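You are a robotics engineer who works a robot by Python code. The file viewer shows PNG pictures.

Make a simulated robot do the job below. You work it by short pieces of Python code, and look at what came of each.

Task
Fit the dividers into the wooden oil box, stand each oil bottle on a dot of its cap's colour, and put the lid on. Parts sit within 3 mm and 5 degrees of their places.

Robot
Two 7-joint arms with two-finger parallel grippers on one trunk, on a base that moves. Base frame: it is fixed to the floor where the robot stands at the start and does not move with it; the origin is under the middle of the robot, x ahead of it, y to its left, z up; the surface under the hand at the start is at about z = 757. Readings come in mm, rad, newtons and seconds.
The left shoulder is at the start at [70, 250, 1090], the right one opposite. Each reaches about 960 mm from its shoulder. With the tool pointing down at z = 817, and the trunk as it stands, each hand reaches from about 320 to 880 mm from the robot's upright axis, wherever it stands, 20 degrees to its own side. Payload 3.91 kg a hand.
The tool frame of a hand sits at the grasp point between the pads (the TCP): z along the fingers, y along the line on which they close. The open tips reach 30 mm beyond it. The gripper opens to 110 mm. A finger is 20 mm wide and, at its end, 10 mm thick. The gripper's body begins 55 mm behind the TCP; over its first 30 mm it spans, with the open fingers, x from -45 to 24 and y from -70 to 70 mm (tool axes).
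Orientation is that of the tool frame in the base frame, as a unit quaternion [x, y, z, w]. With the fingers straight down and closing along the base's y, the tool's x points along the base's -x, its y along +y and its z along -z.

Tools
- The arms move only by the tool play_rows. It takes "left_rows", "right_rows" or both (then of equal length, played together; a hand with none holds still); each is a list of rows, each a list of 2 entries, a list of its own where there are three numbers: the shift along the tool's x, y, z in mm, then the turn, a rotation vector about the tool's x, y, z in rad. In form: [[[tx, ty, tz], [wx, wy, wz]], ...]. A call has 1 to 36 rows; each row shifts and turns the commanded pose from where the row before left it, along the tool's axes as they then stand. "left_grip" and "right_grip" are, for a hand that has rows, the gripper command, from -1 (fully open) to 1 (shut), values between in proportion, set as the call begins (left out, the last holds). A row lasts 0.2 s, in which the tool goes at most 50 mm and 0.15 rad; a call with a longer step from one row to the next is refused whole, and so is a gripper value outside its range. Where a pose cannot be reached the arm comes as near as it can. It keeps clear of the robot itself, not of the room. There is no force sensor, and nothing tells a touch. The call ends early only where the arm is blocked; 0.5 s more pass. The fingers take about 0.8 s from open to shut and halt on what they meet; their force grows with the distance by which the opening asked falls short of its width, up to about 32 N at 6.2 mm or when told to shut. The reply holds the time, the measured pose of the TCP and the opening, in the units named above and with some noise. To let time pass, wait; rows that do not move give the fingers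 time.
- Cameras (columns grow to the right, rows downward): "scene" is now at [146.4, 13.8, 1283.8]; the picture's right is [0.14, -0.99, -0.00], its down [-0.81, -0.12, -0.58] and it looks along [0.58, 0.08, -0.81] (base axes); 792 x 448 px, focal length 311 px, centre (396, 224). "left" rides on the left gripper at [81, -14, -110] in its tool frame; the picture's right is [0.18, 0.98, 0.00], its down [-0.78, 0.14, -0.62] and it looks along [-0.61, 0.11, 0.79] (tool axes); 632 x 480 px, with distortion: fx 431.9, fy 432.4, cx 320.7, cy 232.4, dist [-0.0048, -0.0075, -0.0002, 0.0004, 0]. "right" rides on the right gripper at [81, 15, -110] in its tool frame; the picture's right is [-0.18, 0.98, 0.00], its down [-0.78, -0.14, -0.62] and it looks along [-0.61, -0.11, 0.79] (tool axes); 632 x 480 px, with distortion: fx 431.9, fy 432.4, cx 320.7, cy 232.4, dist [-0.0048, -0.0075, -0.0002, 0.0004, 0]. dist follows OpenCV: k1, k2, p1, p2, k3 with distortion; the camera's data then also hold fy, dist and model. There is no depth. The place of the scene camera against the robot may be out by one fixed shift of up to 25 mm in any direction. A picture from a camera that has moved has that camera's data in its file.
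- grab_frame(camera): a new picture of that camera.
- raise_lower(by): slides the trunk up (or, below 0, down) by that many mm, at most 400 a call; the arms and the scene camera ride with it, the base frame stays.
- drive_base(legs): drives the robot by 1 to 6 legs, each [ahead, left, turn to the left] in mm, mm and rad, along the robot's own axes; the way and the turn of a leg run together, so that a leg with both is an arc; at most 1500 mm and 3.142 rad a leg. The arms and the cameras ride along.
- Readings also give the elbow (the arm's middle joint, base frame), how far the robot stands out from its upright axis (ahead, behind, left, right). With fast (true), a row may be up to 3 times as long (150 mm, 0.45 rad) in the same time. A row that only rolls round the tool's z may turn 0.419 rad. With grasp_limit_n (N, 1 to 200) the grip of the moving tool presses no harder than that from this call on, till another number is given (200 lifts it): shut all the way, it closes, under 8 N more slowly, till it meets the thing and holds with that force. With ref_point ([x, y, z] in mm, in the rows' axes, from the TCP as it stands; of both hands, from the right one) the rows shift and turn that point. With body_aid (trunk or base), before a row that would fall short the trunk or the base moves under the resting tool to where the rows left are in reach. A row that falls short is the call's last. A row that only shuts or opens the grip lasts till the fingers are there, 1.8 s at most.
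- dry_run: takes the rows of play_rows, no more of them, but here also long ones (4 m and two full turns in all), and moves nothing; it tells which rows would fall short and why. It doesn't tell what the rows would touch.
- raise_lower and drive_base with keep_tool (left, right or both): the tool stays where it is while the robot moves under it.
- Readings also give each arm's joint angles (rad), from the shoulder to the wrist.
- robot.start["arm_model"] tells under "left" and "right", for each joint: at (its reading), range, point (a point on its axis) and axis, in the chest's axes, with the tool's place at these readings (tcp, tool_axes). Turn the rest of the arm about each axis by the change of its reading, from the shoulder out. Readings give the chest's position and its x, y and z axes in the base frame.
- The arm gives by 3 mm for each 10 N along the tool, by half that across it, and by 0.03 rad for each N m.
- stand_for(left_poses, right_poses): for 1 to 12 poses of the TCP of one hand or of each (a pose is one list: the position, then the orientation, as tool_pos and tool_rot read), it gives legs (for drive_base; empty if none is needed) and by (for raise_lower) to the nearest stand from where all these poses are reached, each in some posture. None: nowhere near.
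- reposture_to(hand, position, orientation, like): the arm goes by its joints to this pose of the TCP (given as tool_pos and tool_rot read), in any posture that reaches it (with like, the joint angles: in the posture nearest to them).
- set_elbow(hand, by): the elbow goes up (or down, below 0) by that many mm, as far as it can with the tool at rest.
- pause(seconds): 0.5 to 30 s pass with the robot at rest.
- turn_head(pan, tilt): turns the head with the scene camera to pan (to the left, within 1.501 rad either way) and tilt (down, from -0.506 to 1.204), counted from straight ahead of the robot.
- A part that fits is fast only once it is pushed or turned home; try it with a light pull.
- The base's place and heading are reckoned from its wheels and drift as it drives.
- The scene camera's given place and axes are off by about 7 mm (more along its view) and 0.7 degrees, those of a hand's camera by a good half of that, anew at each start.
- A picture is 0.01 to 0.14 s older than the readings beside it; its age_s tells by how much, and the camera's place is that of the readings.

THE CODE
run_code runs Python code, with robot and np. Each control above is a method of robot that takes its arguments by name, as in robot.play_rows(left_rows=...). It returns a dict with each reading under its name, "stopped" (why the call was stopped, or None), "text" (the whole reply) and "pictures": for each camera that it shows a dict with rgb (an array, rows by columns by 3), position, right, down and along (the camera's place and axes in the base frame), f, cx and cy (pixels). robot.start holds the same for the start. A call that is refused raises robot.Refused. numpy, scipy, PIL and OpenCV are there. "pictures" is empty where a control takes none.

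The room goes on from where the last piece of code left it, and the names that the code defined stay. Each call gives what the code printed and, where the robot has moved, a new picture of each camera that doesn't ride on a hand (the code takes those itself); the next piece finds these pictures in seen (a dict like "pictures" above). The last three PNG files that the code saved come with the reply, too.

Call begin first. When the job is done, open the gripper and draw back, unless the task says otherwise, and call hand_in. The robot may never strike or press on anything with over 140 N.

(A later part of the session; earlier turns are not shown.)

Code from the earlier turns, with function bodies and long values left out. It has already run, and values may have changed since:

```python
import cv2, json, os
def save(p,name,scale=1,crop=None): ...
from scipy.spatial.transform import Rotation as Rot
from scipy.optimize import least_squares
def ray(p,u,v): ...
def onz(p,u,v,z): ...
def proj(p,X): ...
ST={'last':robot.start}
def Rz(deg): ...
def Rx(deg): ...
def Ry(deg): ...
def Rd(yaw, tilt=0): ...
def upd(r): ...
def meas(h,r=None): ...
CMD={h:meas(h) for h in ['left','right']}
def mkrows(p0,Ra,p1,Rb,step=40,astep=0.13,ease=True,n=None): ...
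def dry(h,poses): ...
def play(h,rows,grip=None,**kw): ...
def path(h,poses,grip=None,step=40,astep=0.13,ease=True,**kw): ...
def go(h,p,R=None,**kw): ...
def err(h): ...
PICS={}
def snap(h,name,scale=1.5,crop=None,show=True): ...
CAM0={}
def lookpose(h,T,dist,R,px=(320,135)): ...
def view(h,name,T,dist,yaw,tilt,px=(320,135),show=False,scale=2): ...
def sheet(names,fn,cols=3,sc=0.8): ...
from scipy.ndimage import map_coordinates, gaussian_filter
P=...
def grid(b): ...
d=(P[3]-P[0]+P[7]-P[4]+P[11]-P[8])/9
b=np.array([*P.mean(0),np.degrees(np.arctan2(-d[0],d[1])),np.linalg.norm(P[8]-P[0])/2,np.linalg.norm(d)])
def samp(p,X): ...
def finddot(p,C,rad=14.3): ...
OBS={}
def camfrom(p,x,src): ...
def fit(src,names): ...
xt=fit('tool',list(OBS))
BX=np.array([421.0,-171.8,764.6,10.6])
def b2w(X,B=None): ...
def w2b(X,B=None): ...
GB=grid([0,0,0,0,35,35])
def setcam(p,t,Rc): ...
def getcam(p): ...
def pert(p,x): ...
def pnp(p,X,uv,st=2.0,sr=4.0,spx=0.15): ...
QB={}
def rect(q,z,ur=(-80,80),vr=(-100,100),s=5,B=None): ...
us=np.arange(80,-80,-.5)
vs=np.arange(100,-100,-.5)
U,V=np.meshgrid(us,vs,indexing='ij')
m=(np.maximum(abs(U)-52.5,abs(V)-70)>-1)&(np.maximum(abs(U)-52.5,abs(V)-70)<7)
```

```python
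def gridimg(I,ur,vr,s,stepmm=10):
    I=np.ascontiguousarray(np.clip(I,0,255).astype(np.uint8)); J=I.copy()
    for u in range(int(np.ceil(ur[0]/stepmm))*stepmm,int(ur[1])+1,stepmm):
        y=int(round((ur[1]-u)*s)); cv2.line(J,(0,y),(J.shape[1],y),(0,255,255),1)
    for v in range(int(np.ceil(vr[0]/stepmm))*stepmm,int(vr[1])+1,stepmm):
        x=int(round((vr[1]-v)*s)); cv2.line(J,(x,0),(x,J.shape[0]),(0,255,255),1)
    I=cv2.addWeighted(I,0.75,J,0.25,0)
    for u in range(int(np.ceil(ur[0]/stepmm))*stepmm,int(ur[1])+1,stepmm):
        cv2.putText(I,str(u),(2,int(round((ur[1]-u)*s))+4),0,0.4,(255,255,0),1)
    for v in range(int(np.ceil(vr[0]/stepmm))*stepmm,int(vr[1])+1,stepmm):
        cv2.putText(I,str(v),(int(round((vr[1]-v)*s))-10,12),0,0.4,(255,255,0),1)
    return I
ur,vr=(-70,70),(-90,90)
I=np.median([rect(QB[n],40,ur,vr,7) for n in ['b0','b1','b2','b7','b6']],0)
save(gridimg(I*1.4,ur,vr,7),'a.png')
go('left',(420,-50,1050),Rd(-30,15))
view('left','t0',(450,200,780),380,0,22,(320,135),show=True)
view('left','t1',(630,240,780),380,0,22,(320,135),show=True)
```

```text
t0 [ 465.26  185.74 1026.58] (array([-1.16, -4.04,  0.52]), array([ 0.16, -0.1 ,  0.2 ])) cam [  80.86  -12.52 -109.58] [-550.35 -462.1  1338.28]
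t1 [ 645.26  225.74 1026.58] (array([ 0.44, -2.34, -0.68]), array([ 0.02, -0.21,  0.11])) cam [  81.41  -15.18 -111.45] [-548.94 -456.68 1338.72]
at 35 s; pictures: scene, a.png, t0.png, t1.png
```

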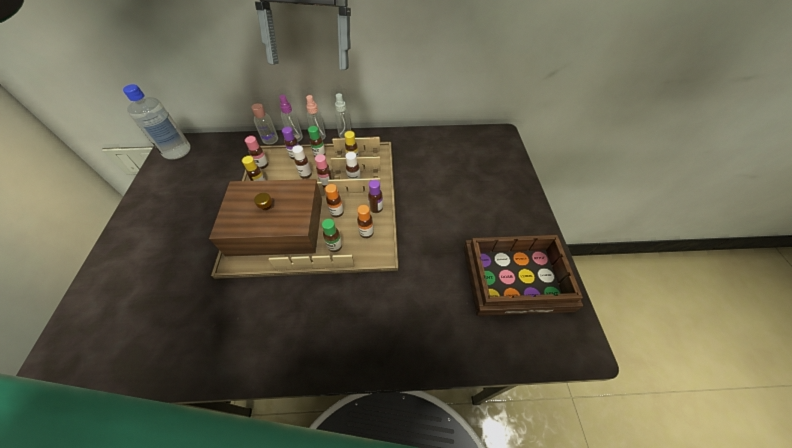

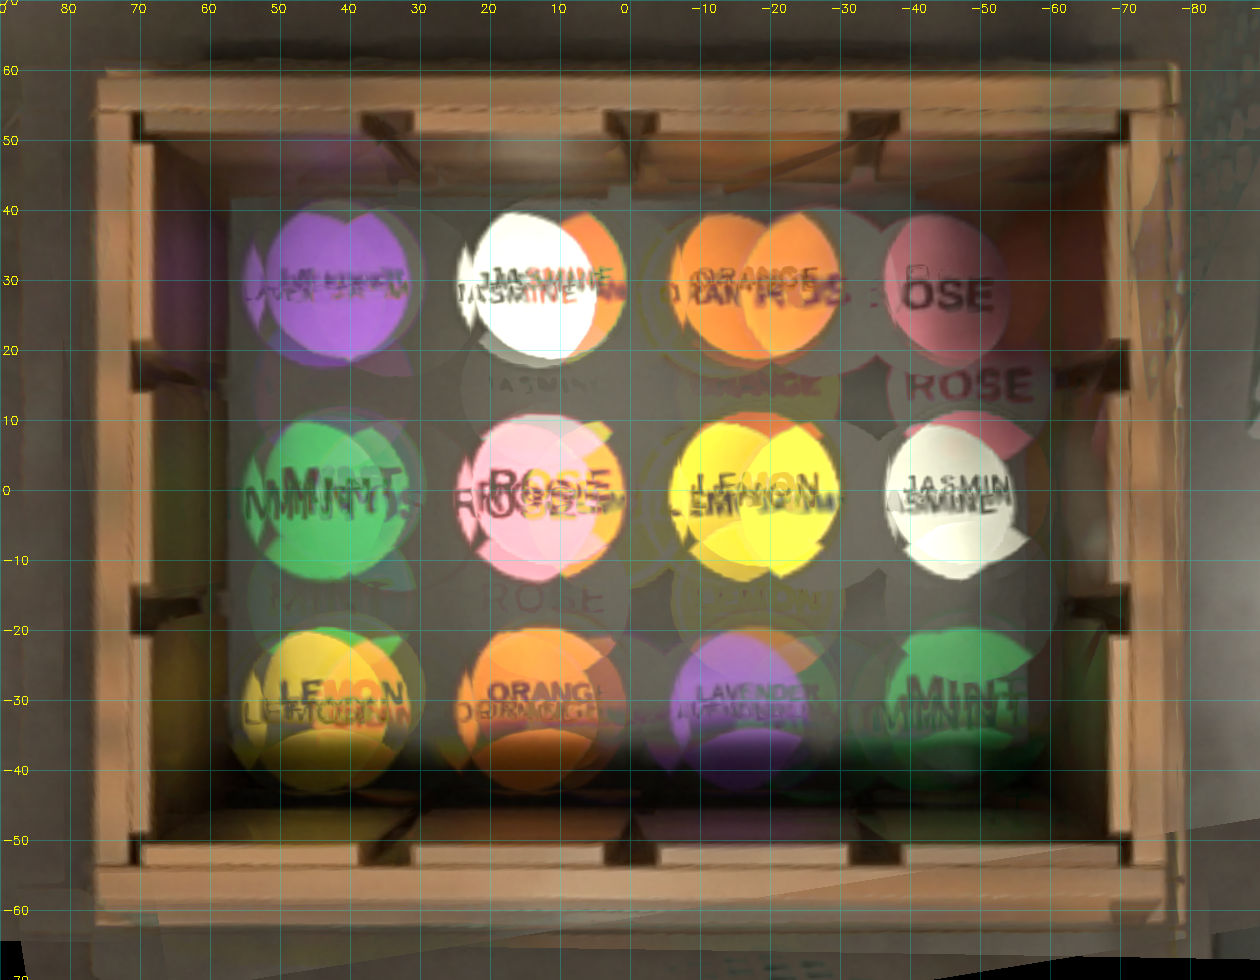

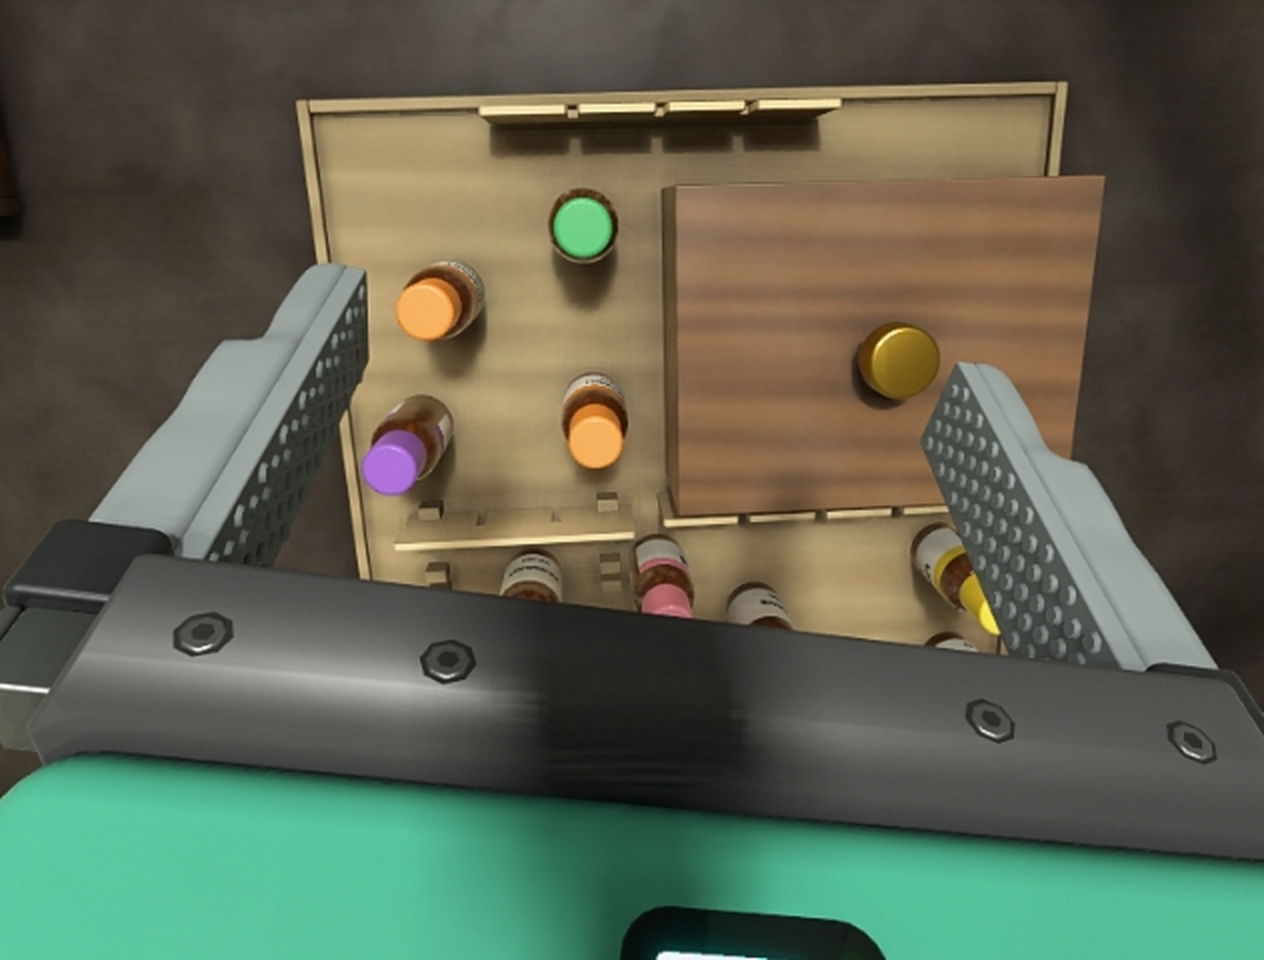

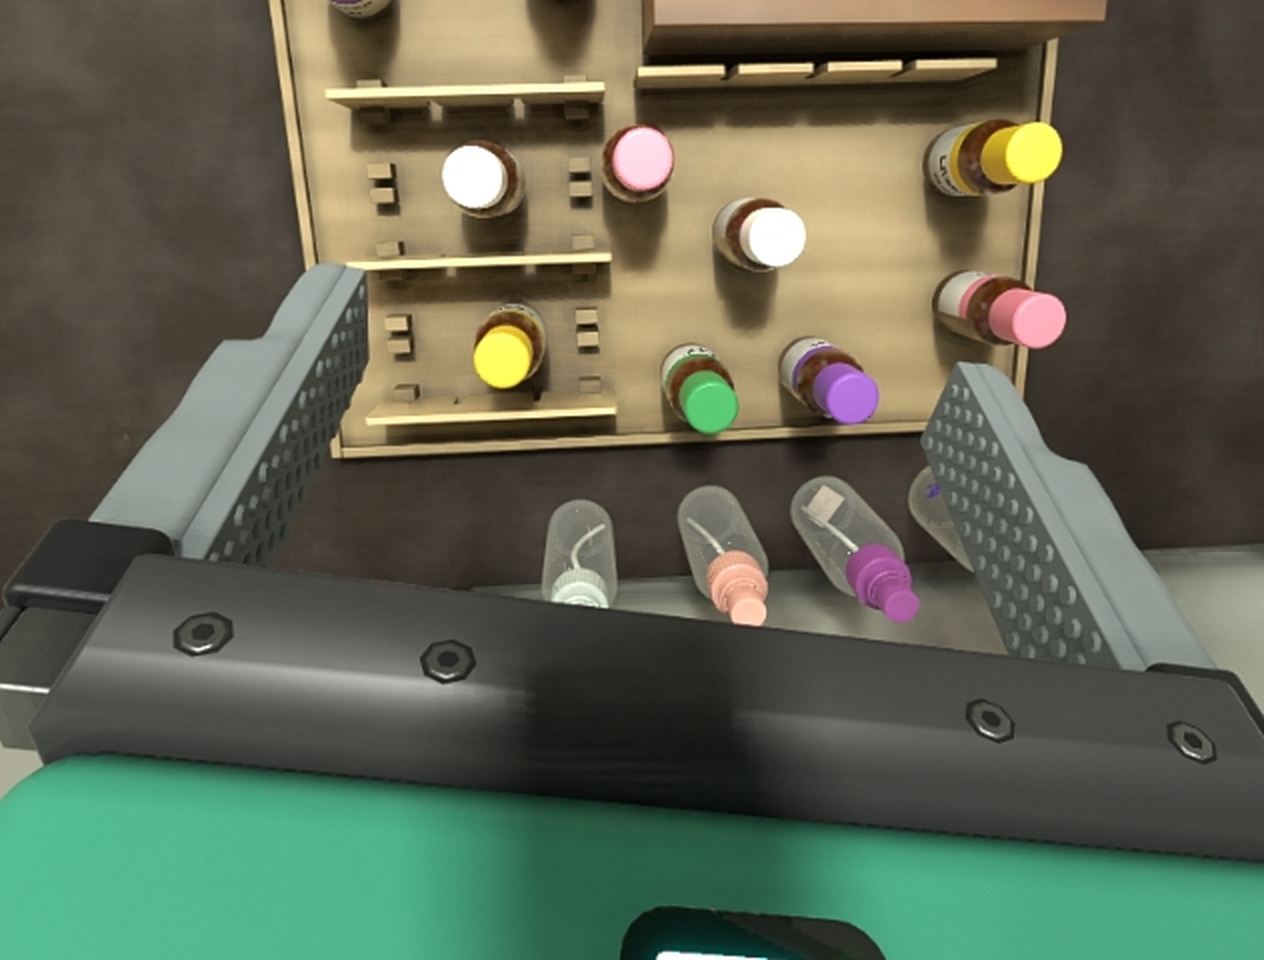

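```python
view('left','t2',(640,240,790),400,10,0,(320,120))
view('left','t3',(620,170,790),380,-80,10,(320,130),show=True)
view('left','t4',(580,330,790),380,-80,15,(320,130),show=True)
view('left','t5',(470,150,790),380,-80,10,(320,130))
view('left','t6',(430,290,790),380,-80,15,(320,130))
view('left','t7',(460,220,790),400,10,0,(320,130),show=True)
```

```text
t2 [ 568.65  213.58 1047.83] (array([ 1.65, -2.08,  0.87]), array([ 0.11,  0.01, -0.02])) cam [  81.04  -14.96 -110.54] [-549.59 -459.46 1336.92]
t3 [ 601.    199.52 1035.45] (array([ 1.3 , -1.12, -0.05]), array([0.  , 0.18, 0.04])) cam [  80.54  -16.78 -110.91] [-554.22 -458.52 1339.24]
t4 [ 564.73  338.33 1037.34] (array([ 0.47, -2.93,  0.26]), array([-0.07, -0.08, -0.11])) cam [  81.72  -15.79 -110.19] [-548.87 -458.5  1338.46]
t5 [ 451.    179.52 1035.45] (array([-1.9 , -0.82,  0.45]), array([ 0.02, -0.12, -0.24])) cam [  79.9   -13.92 -108.91] [-552.5  -461.67 1336.59]
t6 [ 414.73  298.33 1037.34] (array([ 1.07, -2.03,  0.96]), array([ 0.12, -0.28,  0.28])) cam [  80.46  -14.73 -109.83] [-549.3  -459.25 1338.84]
t7 [ 381.18  190.82 1044.29] (array([-0.28, -1.72, -1.59]), array([0.23, 0.02, 0.1 ])) cam [  81.87  -12.9  -110.88] [-550.09 -460.82 1339.06]
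at 53 s; pictures: scene, t3.png, t4.png, t7.png
```

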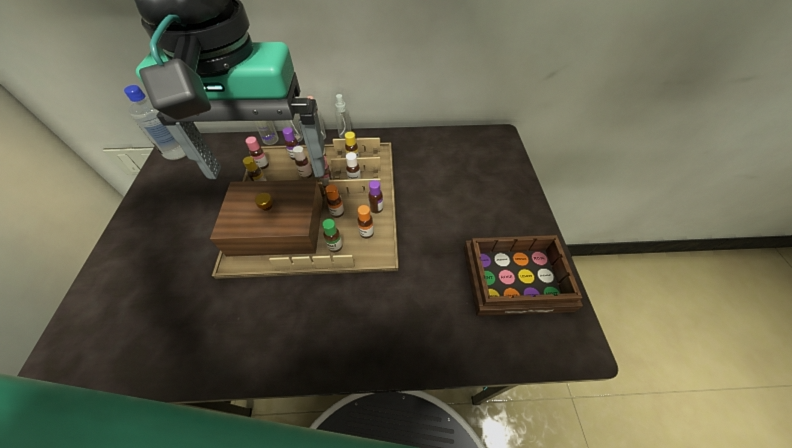

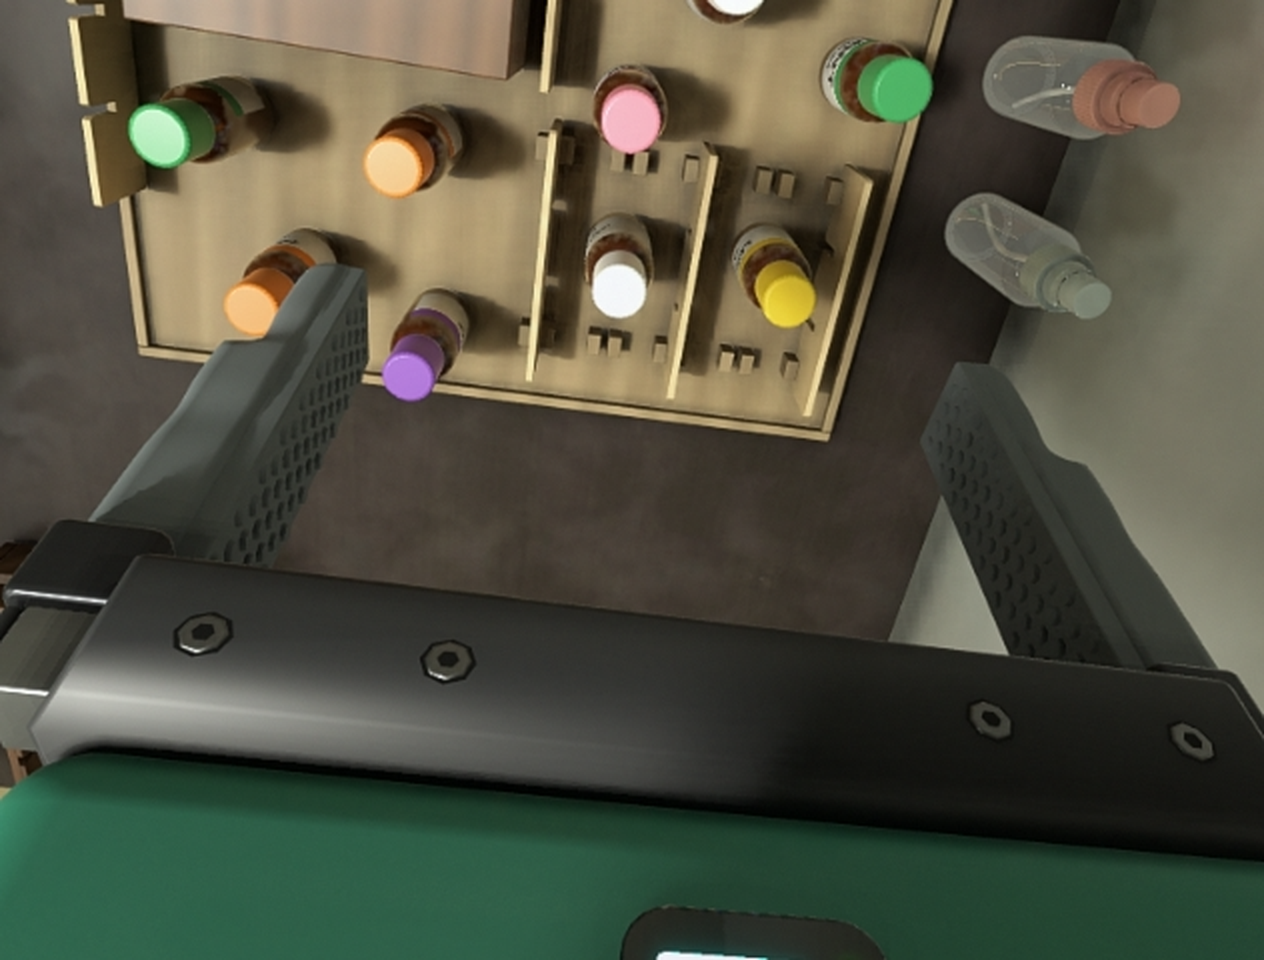

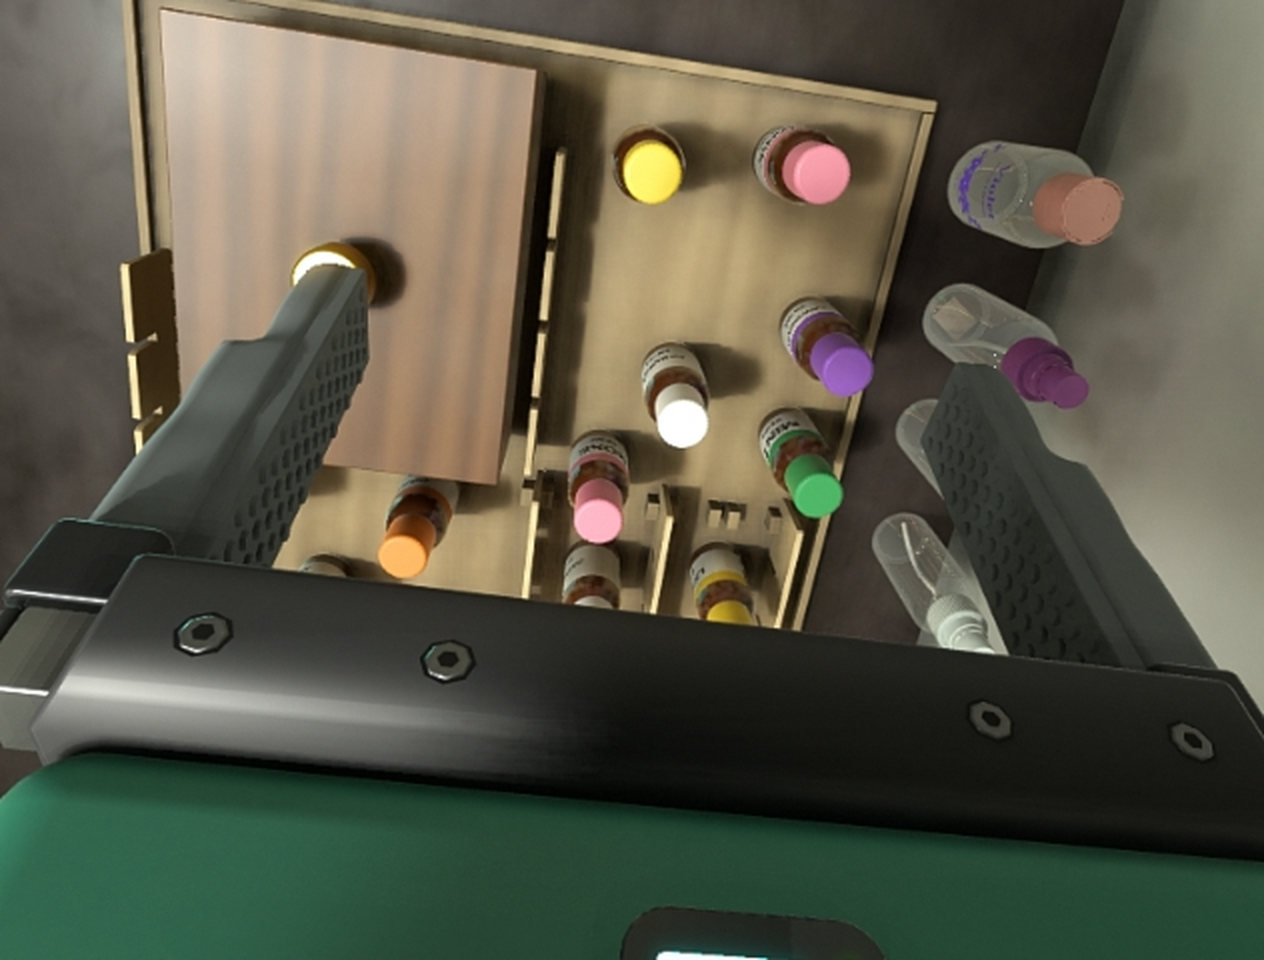

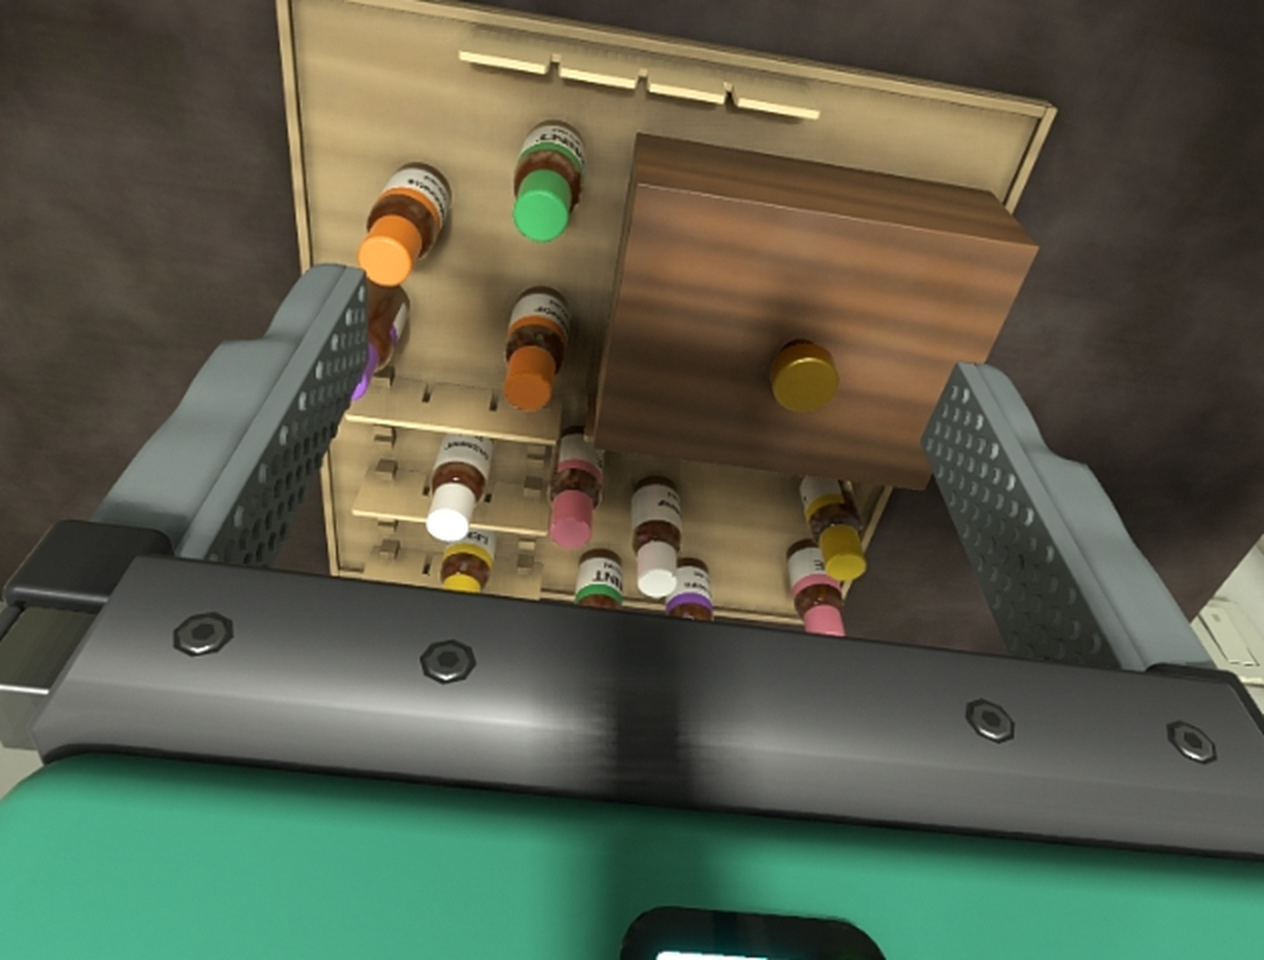

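```python
VIEWS={'b0':((432,-165,780),300,0,22,(320,135))}
for i,(d,yaw,tilt,px) in enumerate([(260,10,25,(320,150)),(330,10,0,(320,120)),(300,30,15,(340,130)),(380,-10,30,(200,80)),(300,-40,20,(320,135)),(270,-80,25,(320,150)),(330,-80,0,(320,130)),(350,-110,15,(430,100))]): VIEWS['b%d'%(i+1)]=((432,-165,765),d,yaw,tilt,px)
VIEWS.update(t0=((450,200,780),380,0,22,(320,135)),t1=((630,240,780),380,0,22,(320,135)),t2=((640,240,790),400,10,0,(320,120)),t3=((620,170,790),380,-80,10,(320,130)),t4=((580,330,790),380,-80,15,(320,130)),t5=((470,150,790),380,-80,10,(320,130)),t6=((430,290,790),380,-80,15,(320,130)),t7=((460,220,790),400,10,0,(320,130)))
for n,(T,d,yaw,tilt,px) in VIEWS.items():
    R=Rd(yaw,tilt); PICS[n]['cp']=lookpose('left',T,d,R,px); PICS[n]['cR']=R
MOUNT={'left':np.array([81,-14,-110.]),'right':np.array([81,15,-110.])}
def toolsrc(p,w):
    Rc=Rot.from_matrix(getcam(p)[1]).as_matrix(); R1=Rc@CAM0[p['hand']][1].T; R1=Rot.from_matrix(R1).as_matrix()
    t1=p['position']-R1@MOUNT[p['hand']]
    Rs=Rot.from_matrix([R1,p['tR'],p['cR']]); w=np.array(w,float)/sum(w)
    return w@np.array([t1,p['tp'],p['cp']+OFF]), Rs.mean(weights=w).as_matrix()
OFF=np.mean([PICS[n]['tp']-PICS[n]['cp'] for n in VIEWS],0); print(OFF)
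for h in CAM0: CAM0[h]=(CAM0[h][0],Rot.from_matrix(CAM0[h][1]).as_matrix())
def camw(p,x,w):
    t,Rt=toolsrc(p,w)
    return setcam(p,t+Rt@(MOUNT[p['hand']]+x[:3]),Rt@CAM0[p['hand']][1]@Rot.from_rotvec(x[3:6]/1000).as_matrix())
def fit2(w,names):
    def f(x):
        G=b2w(GB,x[6:10]); r=[]
        for n in names:
            q=camw(PICS[n],x,w); ks=[o[0] for o in OBS[n]]
            r.append((proj(q,G[ks])-np.array([o[1] for o in OBS[n]])).ravel())
        return np.concatenate(r+[x[:3]/3,x[3:6]/5])
    s=least_squares(f,np.r_[np.zeros(6),BX]); print(w,s.x,'rms',np.sqrt(np.mean(s.fun[:-6]**2)))
    return s.x
for w in [(1,0,0),(0,1,0),(0,0,1),(1,1,0),(1,0,1),(0,1,1),(1,1,1)]: fit2(w,list(OBS))
```

```text
[ 0.13 -1.87 -0.3 ]
(1, 0, 0) [   2.3    -5.95   -3.92   -0.59   -0.98   10.86  420.46 -171.59  764.48   10.53] rms 0.6186336852204811
(0, 1, 0) [   0.58   -4.43   -4.13    2.27   -4.56    2.24  421.25 -171.95  764.23   10.91] rms 0.7802306682022736
(0, 0, 1) [   6.56   -3.53   -3.06  -14.35  -11.95    9.63  420.84 -171.92  766.05   10.4 ] rms 0.8489802357986954
(1, 1, 0) [   1.42   -5.18   -4.      0.86   -2.79    6.54  420.85 -171.77  764.34   10.72] rms 0.5715995558147945
(1, 0, 1) [   4.43   -4.72   -3.46   -7.49   -6.51   10.25  420.65 -171.75  765.25   10.46] rms 0.5150441749310628
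(0, 1, 1) [   3.54   -3.96   -3.53   -6.     -8.32    5.94  421.04 -171.93  765.09   10.65] rms 0.46165375671227576
(1, 1, 1) [   3.13   -4.61   -3.65   -4.21   -5.89    7.57  420.85 -171.82  764.89   10.61] rms 0.4099753496650227
at 53 s; pictures: none, as the robot has not moved
```

```python
PK={'t0':dict(g1=(583,227),o1=(429,309),o2=(595,440),p1=(390,466),knob=(902,358),TFR=(297,101),TFL=(1067,82),L1r=(480,112),L1l=(841,102),DFR=(676,185),DFL=(1105,176),DBR=(680,515),S1r=(396,546),S1l=(633,537),L2r=(664,524)),
't1':dict(w1=(473,177),k1=(642,157),w2=(776,236),y2=(1032,152),k2=(1035,319),y1=(502,359),g2=(710,404),p2=(850,397),TBR=(332,459),L2r=(638,74),L2l=(996,64),S1r=(327,95),S1l=(604,87),S2l=(611,258),S3r=(368,418),S3l=(616,411),DBR=(655,24),DBL=(1106,20)),
't3':dict(g1=(160,135),o2=(394,166),o1=(252,306),p1=(411,373),k1=(631,121),w1=(619,290),y1=(788,299),g2=(902,90),TFR=(139,355),TBR=(829,440),L1r=(97,205),L2r=(545,91),S1l=(554,123),S1r=(530,379),S2l=(714,156),S2r=(672,397),S3l=(868,180),S3r=(807,414),DBR=(507,79)),
't4':dict(y2=(652,172),k2=(821,174),p2=(845,368),w2=(683,421),g2=(817,492),k1=(598,519),o2=(404,554),DFL=(161,9),DBL=(537,70),DBR=(499,485),L2l=(561,152),L1l=(125,264)),
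't7':dict(g1=(540,213),o1=(386,260),o2=(527,388),w1=(448,519),k1=(570,528),w2=(658,580),y2=(845,559),knob=(805,383),TFL=(1057,108),L1r=(460,56),L1l=(819,115),DFR=(637,183),DFL=(1039,247),DBL=(923,490),DBR=(594,449),S1r=(347,417),S1l=(555,442),S2r=(353,512))}
PK={n:{k:(np.array(v)+0.5)/2-0.5 for k,v in d.items()} for n,d in PK.items()}
def tri(rays):
    A=sum(np.eye(3)-np.outer(d,d) for o,d in rays); bb=sum((np.eye(3)-np.outer(d,d))@o for o,d in rays)
    return np.linalg.solve(A,bb)
HE=fit2((1,1,1),list(OBS))[:6]
keys=sorted({k for d in PK.values() for k in d})
X0=np.array([tri([ray(camw(PICS[n],HE,(1,1,1)),*PK[n][k]) for n in PK if k in PK[n]]) for k in keys])
names=list(OBS)+list(PK); TS={n:toolsrc(PICS[n],(1,1,1)) for n in names}
def camx(n,he,dx):
    t,Rt=TS[n]; t=t+dx[:3]; Rt=Rot.from_rotvec(dx[3:]/1000).as_matrix()@Rt
    return setcam(PICS[n],t+Rt@(MOUNT['left']+he[:3]),Rt@CAM0['left'][1]@Rot.from_rotvec(he[3:6]/1000).as_matrix())
def f(x):
    he=x[:6]; B=x[6:10]; D=x[10:10+6*len(names)].reshape(-1,6); X=x[10+6*len(names):].reshape(-1,3); r=[he[:3]/3,he[3:]/5,(D[:,:3]/0.5).ravel(),(D[:,3:]/1.5).ravel()]
    for n,dx in zip(names,D):
        q=camx(n,he,dx)
        if n in OBS: r.append((proj(q,b2w(GB,B)[[o[0] for o in OBS[n]]])-np.array([o[1] for o in OBS[n]])).ravel()/0.12)
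        else: r.append((proj(q,X[[keys.index(k) for k in PK[n]]])-np.array(list(PK[n].values()))).ravel()/0.5)
    return np.concatenate(r)
s=least_squares(f,np.r_[HE,BX,np.zeros(6*len(names)),X0.ravel()],loss='soft_l1',f_scale=2)
HE=s.x[:6]; BX=s.x[6:10]; D=s.x[10:10+6*len(names)].reshape(-1,6); W=dict(zip(keys,s.x[10+6*len(names):].reshape(-1,3)))
print(HE,BX,np.sqrt(np.mean(s.fun**2))); print(D.std(0))
QT={n:camx(n,HE,dx) for n,dx in zip(names,D)}
TB=np.array([0,0,0,10.5])
for k in keys: print(k,W[k],w2b(W[k],TB),[round(float(np.linalg.norm(proj(QT[n],W[k])-PK[n][k])),1) for n in PK if k in PK[n]])
for k in ['L1','L2','S1','S2','S3']:
    d=W[k+'l']-W[k+'r']; print(k,np.linalg.norm(d),np.degrees(np.arctan2(-d[0],d[1])))
```

```text
(1, 1, 1) [   3.13   -4.61   -3.65   -4.21   -5.89    7.57  420.85 -171.82  764.89   10.61] rms 0.4099753496650227
[ 3.97 -4.79 -2.84 -7.56 -5.56  5.88] [ 420.85 -171.86  764.34   10.69] 0.6326704620877037
[0.23 0.16 0.27 0.4  0.42 0.88]
DBL [513.53 383.   826.12] [574.73 283.   826.12] [0.3, 0.4, 0.1]
DBR [544.16 220.31 826.51] [575.2  117.46 826.51] [0.4, 0.3, 0.1, 0.7, 0.1]
DFL [385.13 358.78 826.41] [444.06 282.59 826.41] [0.1, 0.3, 0.3]
DFR [415.51 196.22 826.58] [444.31 117.22 826.58] [0.0, 0.0]
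L1l [373.5  257.52 803.3 ] [414.18 185.14 803.3 ] [0.3, 0.2, 0.2]
L1r [400.43 119.28 803.58] [415.46  44.31 803.58] [0.3, 0.2, 0.4]
L2l [529.37 357.3  799.92] [585.61 254.85 799.92] [0.3, 0.3]
L2r [557.36 218.11 801.99] [587.77 112.89 801.99] [0.2, 0.5, 0.6]
S1l [564.51 205.7  802.45] [592.54  99.38 802.45] [1.0, 0.1, 4.0, 0.8]
S1r [584.58 102.26 802.05] [593.42  -5.98 802.05] [0.4, 0.2, 0.1, 0.3]
S2l [627.25 217.81 801.72] [656.44  99.85 801.72] [0.4, 0.4]
S2r [647.79 114.47 802.13] [657.8   -5.49 802.13] [0.1, 0.1]
S3l [690.6  229.71 798.88] [720.9  100.01 798.88] [0.4, 0.4]
S3r [707.98 127.56 805.32] [719.38  -3.6  805.32] [0.6, 0.7]
TBR [740.28 104.09 766.94] [746.85 -32.55 766.94] [0.0, 0.0]
TFL [343.17 363.22 768.42] [403.62 294.6  768.42] [0.0, 0.0]
TFR [406.4   39.88 768.96] [406.86 -34.85 768.96] [0.3, 0.4]
g1 [435.57 164.04 836.83] [458.17  81.92 836.83] [0.3, 0.1, 0.2]
g2 [675.48 263.69 834.42] [712.22 136.17 834.42] [0.9, 1.0, 0.2]
k1 [589.36 222.47 835.36] [620.03 111.34 835.36] [0.3, 0.5, 0.1, 0.1]
k2 [623.02 384.09 834.01] [682.58 264.13 834.01] [0.4, 0.4]
knob [462.85 287.66 851.51] [507.52 198.5  851.51] [0.2, 0.2]
o1 [474.1  112.03 837.32] [486.58  23.76 837.32] [0.8, 0.3, 0.6]
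o2 [514.54 180.31 836.29] [538.78  83.52 836.29] [0.1, 0.0, 0.2, 0.3]
p1 [537.24 102.55 833.41] [546.94   2.93 833.41] [0.1, 0.2]
p2 [663.94 318.4  833.28] [710.84 192.08 833.28] [0.1, 0.1]
w1 [605.6  163.4  833.86] [625.24  50.3  833.86] [0.4, 0.6, 0.2]
w2 [608.35 276.36 835.9 ] [648.52 160.87 835.9 ] [0.6, 0.2, 0.6]
y1 [669.1  181.5  835.09] [690.97  56.53 835.09] [0.1, 0.1]
y2 [563.49 364.34 834.18] [620.45 255.55 834.18] [0.5, 0.3, 0.5]
L1 140.8380638214312 11.021836320393351
L2 141.98700753184252 11.371639723494868
S1 105.36715827720634 10.978247981642049
S2 105.35544988958848 11.242147586927565
S3 103.81490062997673 9.658542741286775
at 53 s; pictures: none, as the robot has not moved
```

```python
def camtool(h='left',he=None):
    he=HE if he is None else he
    return setcam(PICS['t0'],MOUNT[h]+he[:3],CAM0[h][1]@Rot.from_rotvec(he[3:6]/1000).as_matrix())
CT=camtool()
def onplane(p,u,v,n,c):
    o,d=ray(p,u,v); n=np.array(n,float); return o+d*(c-o@n)/(d@n)
for uv in [(366,268),(312,265),(268,338),(222,341),(205,365),(175,410),(90,520),(205,560),(960,363),(995,367),(1048,450),(1087,466),(1140,560),(1215,668),(1145,668)]:
    a=(np.array(uv)+.5)/2-.5
    print(uv,onplane(CT,*a,(1,0,0),10), onplane(CT,*a,(0,1,0),-55 if uv[0]<600 else 55))
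for uv in [(367,358),(921,440)]:
    a=(np.array(uv)+.5)/2-.5; print(uv,onplane(CT,*a,(0,1,0),-55 if uv[0]<600 else 55))
def tri2(d):
    X=tri([ray(QT[n],*((np.array(uv)+.5)/2-.5)) for n,uv in d.items()]); return X
for nm,d in dict(sprayS={'t1':(748,611),'t3':(1158,104)},sprayP={'t1':(902,604),'t4':(1072,389)}).items(): print(nm,w2b(tri2(d),TB))
print('sprayW',w2b(onz(QT['t3'],1090/2,298/2,880),TB),'wall',w2b(onz(QT['t3'],1000/2,340/2,757),TB),w2b(onz(QT['t4'],1100/2,100/2,757),TB))
save(PICS['t0'],'a.png',6,(60,110,220,300)); save(PICS['t0'],'b.png',6,(440,160,632,350))
```

```text
(366, 268) [ 10.   -55.58  28.81] [ 11.18 -55.    26.58]
(312, 265) [ 10.   -64.37  26.87] [ 25.42 -55.    -1.86]
(268, 338) [ 10.   -63.58   1.91] [ 24.37 -55.   -20.08]
(222, 341) [ 10.   -69.4   -0.69] [ 31.33 -55.   -32.6 ]
(205, 365) [ 10.   -69.28  -7.4 ] [ 31.2  -55.   -37.21]
(175, 410) [ 10.   -68.85 -18.55] [ 30.75 -55.   -44.64]
(90, 520) [ 10.   -69.22 -40.42] [ 31.14 -55.   -60.84]
(205, 560) [ 10.   -55.12 -44.33] [ 10.24 -55.   -44.55]
(960, 363) [10.   55.39 27.79] [10.4  55.   27.04]
(995, 367) [10.   62.65 28.36] [17.04 55.   15.1 ]
(1048, 450) [10.   63.28  2.36] [17.57 55.   -9.26]
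(1087, 466) [10.   69.   -0.72] [ 21.96  55.   -18.6 ]
(1140, 560) [ 10.    67.67 -23.  ] [ 20.99  55.   -36.16]
(1215, 668) [ 10.    68.68 -42.42] [ 21.73  55.   -53.43]
(1145, 668) [ 10.    58.21 -43.8 ] [ 13.12  55.   -46.68]
(367, 358) [ -6.72 -55.    25.61]
(921, 440) [-8.84 55.   28.18]
sprayS [785.95 146.5  866.3 ]
sprayP [785.31 205.6  868.66]
sprayW [782.15  84.99 880.  ] wall [821.42  29.53 757.  ] [820.77 310.54 757.  ]
at 53 s; pictures: a.png, b.png
```

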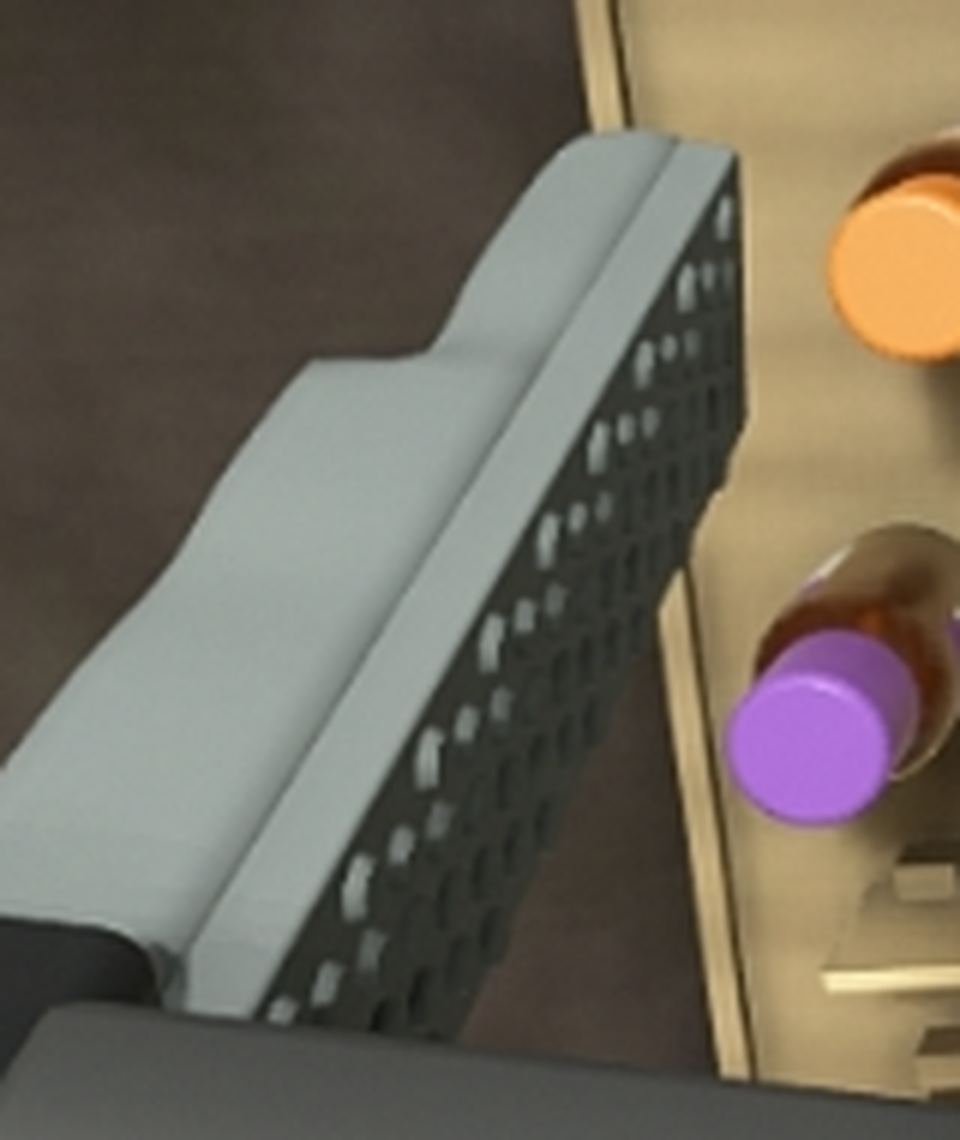

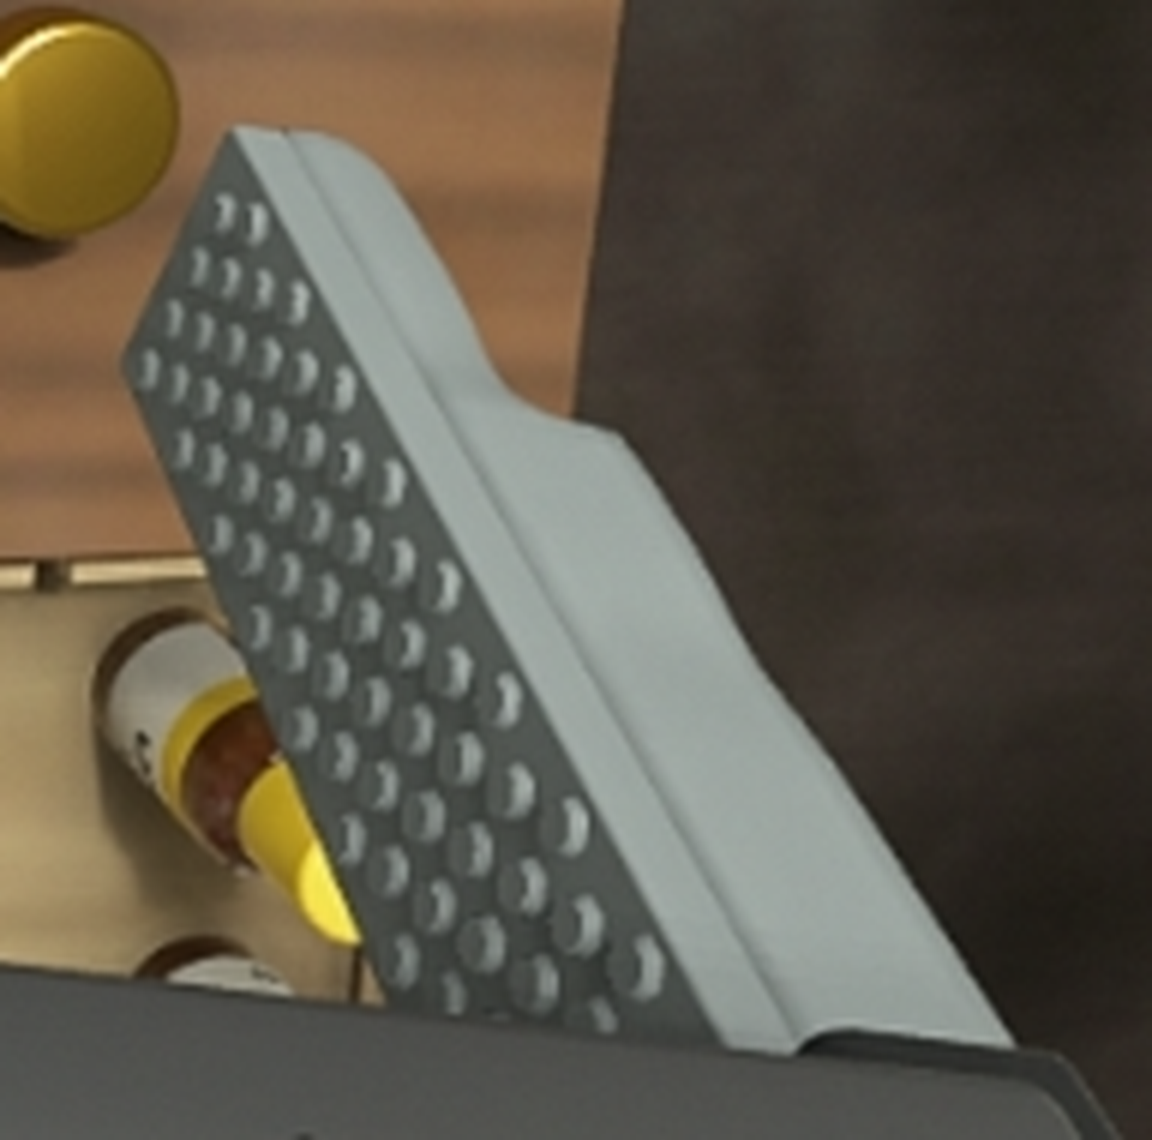

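```python
CMD['left']=(CMD['left'][0]+OFF,CMD['left'][1]); OFF=np.zeros(3)
def G(gap): return float(np.clip(1-gap/55,-1,1))
def T2W(u,v,z): return b2w([u,v,z],TB)
def shot(name,show=False,scale=2,crop=None,h='left',wait=True):
    if wait: upd(robot.pause(seconds=0.5))
    p=snap(h,name,scale,crop,show=show); p['cp'],p['cR']=CMD[h]
    if h=='left':
        q=camw(p,HE,(1,1,1)); q['T']=toolsrc(p,(1,1,1))
    else: q=p
    QT[name]=q
    return q
def draw(q,fn,lines=(),pts=(),scale=3,crop=(130,0,520,310),gain=1.0):
    x0,y0,x1,y1=crop
    I=cv2.resize(np.clip(q['rgb'][y0:y1,x0:x1]*gain,0,255).astype(np.uint8),None,fx=scale,fy=scale,interpolation=cv2.INTER_CUBIC)
    tr=lambda X:np.round(((proj(q,X)-[x0,y0]+.5)*scale-.5)*16).astype(np.int32)
    for L in lines:
        L=np.asarray(L,float); LL=np.concatenate([np.linspace(L[i],L[i+1],6) for i in range(len(L)-1)])
        cv2.polylines(I,[tr(LL)],False,(0,255,255),1,cv2.LINE_AA,4)
    for X in pts: cv2.circle(I,tuple(int(a) for a in tr(X)[0]),32,(255,0,0),-1,cv2.LINE_AA,4)
    if fn: save(I,fn)
    return I
def circ(C,r): 
    th=np.linspace(0,2*np.pi,25); return np.array(C)+r*np.stack([np.cos(th),np.sin(th),0*th],1)
LIDC=np.mean([W[k] for k in ['DFL','DFR','DBL','DBR']],0); print(LIDC,W['knob'])
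LYAW=10.6
go('left',LIDC+[-20,0,100],Rd(LYAW),grip=G(50))
q=shot('k0'); print(err('left'),ST['last']['left_finger_gap'])
draw(q,'a.png',[circ([LIDC[0],LIDC[1],851.5],14),[W[k] for k in ['DFL','DFR','DBR','DBL','DFL']]],scale=2,crop=(0,0,632,340))
save(PICS['t7'],'b.png',8,(360,150,450,220))
```

```text
[464.58 289.58 826.41] [462.85 287.66 851.51]
(array([ 0.02, -1.88,  0.99]), array([-0.22, -0.14, -0.16])) 49.9
at 55 s; pictures: scene, a.png, b.png
```

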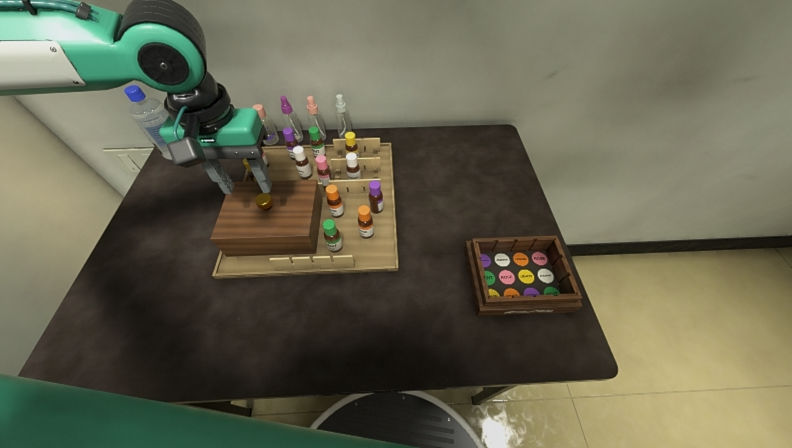

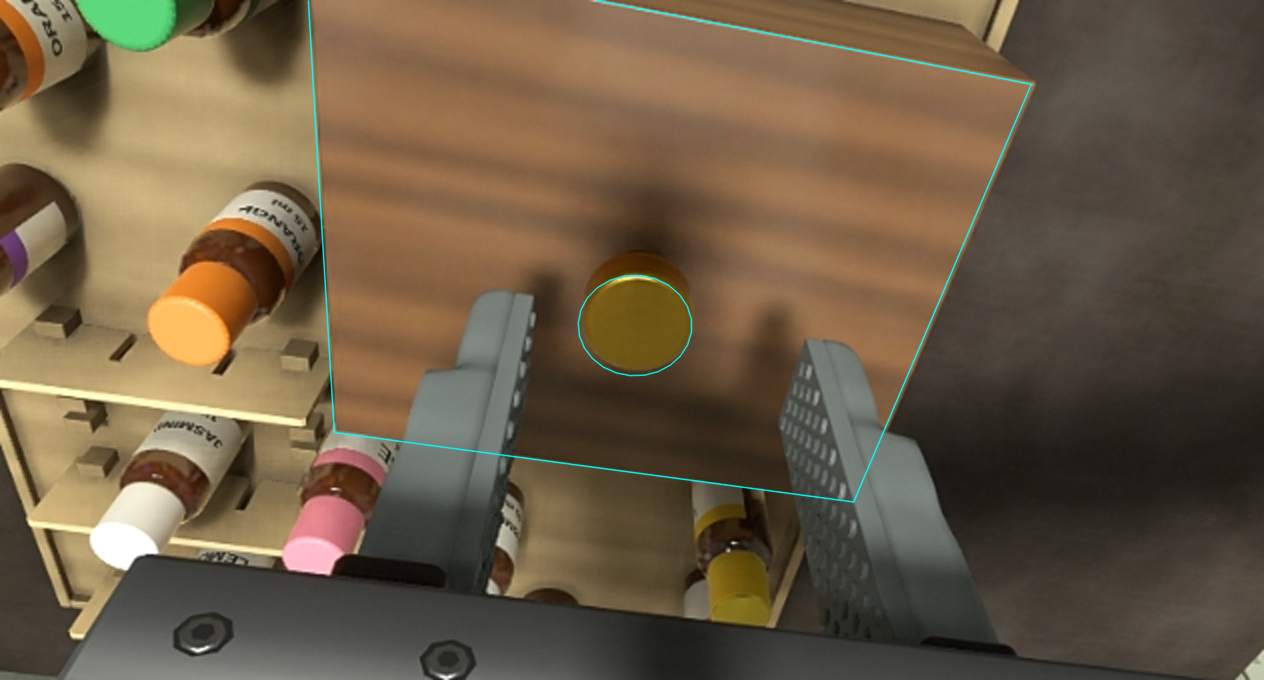

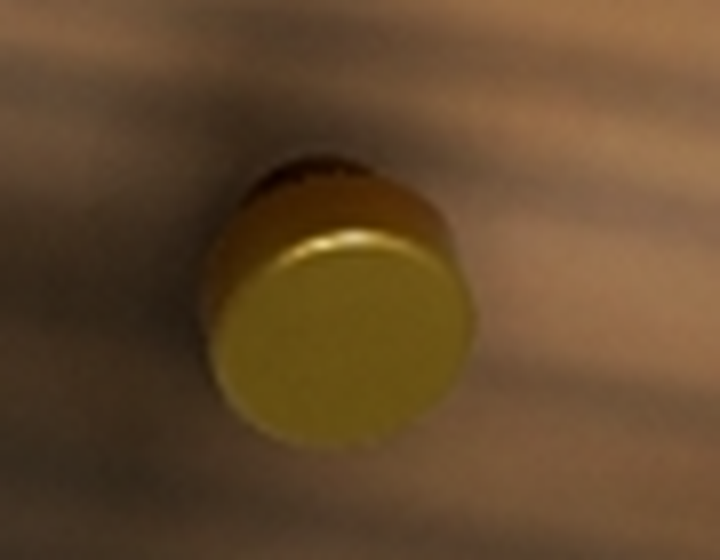

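```python
def zbelow(q,uv,X):
    o,d=ray(q,*uv); t=(np.array(X[:2])-o[:2])@d[:2]/(d[:2]@d[:2]); return (o+t*d)-[X[0],X[1],0]
print('lid bottom',zbelow(QT['t7'],(640/2,135/2),W['DFR']),zbelow(QT['t7'],(993/2,193/2),W['DFL']),zbelow(q,(960/2,24/2),W['DFL']))
LP=T2W(500,440,0)
print(dry('left',[((LIDC[0],LIDC[1],863),Rd(LYAW)),((LIDC[0],LIDC[1],970),Rd(LYAW)),((LP[0],LP[1],970),Rd(LYAW)),((LP[0],LP[1],858),Rd(LYAW))]))
go('left',(LIDC[0],LIDC[1],900)); print(err('left'))
go('left',(LIDC[0],LIDC[1],863),step=15); print(err('left'))
q=shot('k1',show=True)
```

```text
lid bottom [ -0.49   1.35 769.61] [ -0.28   0.12 768.75] [ -0.76   0.15 767.06]
every row is in reach
(array([2.62, 0.52, 0.5 ]), array([-0.24,  0.09, -0.05]))
(array([ 0.82, -0.08,  0.6 ]), array([-0.22, -0.14, -0.27]))
at 58 s; pictures: scene, k1.png
```

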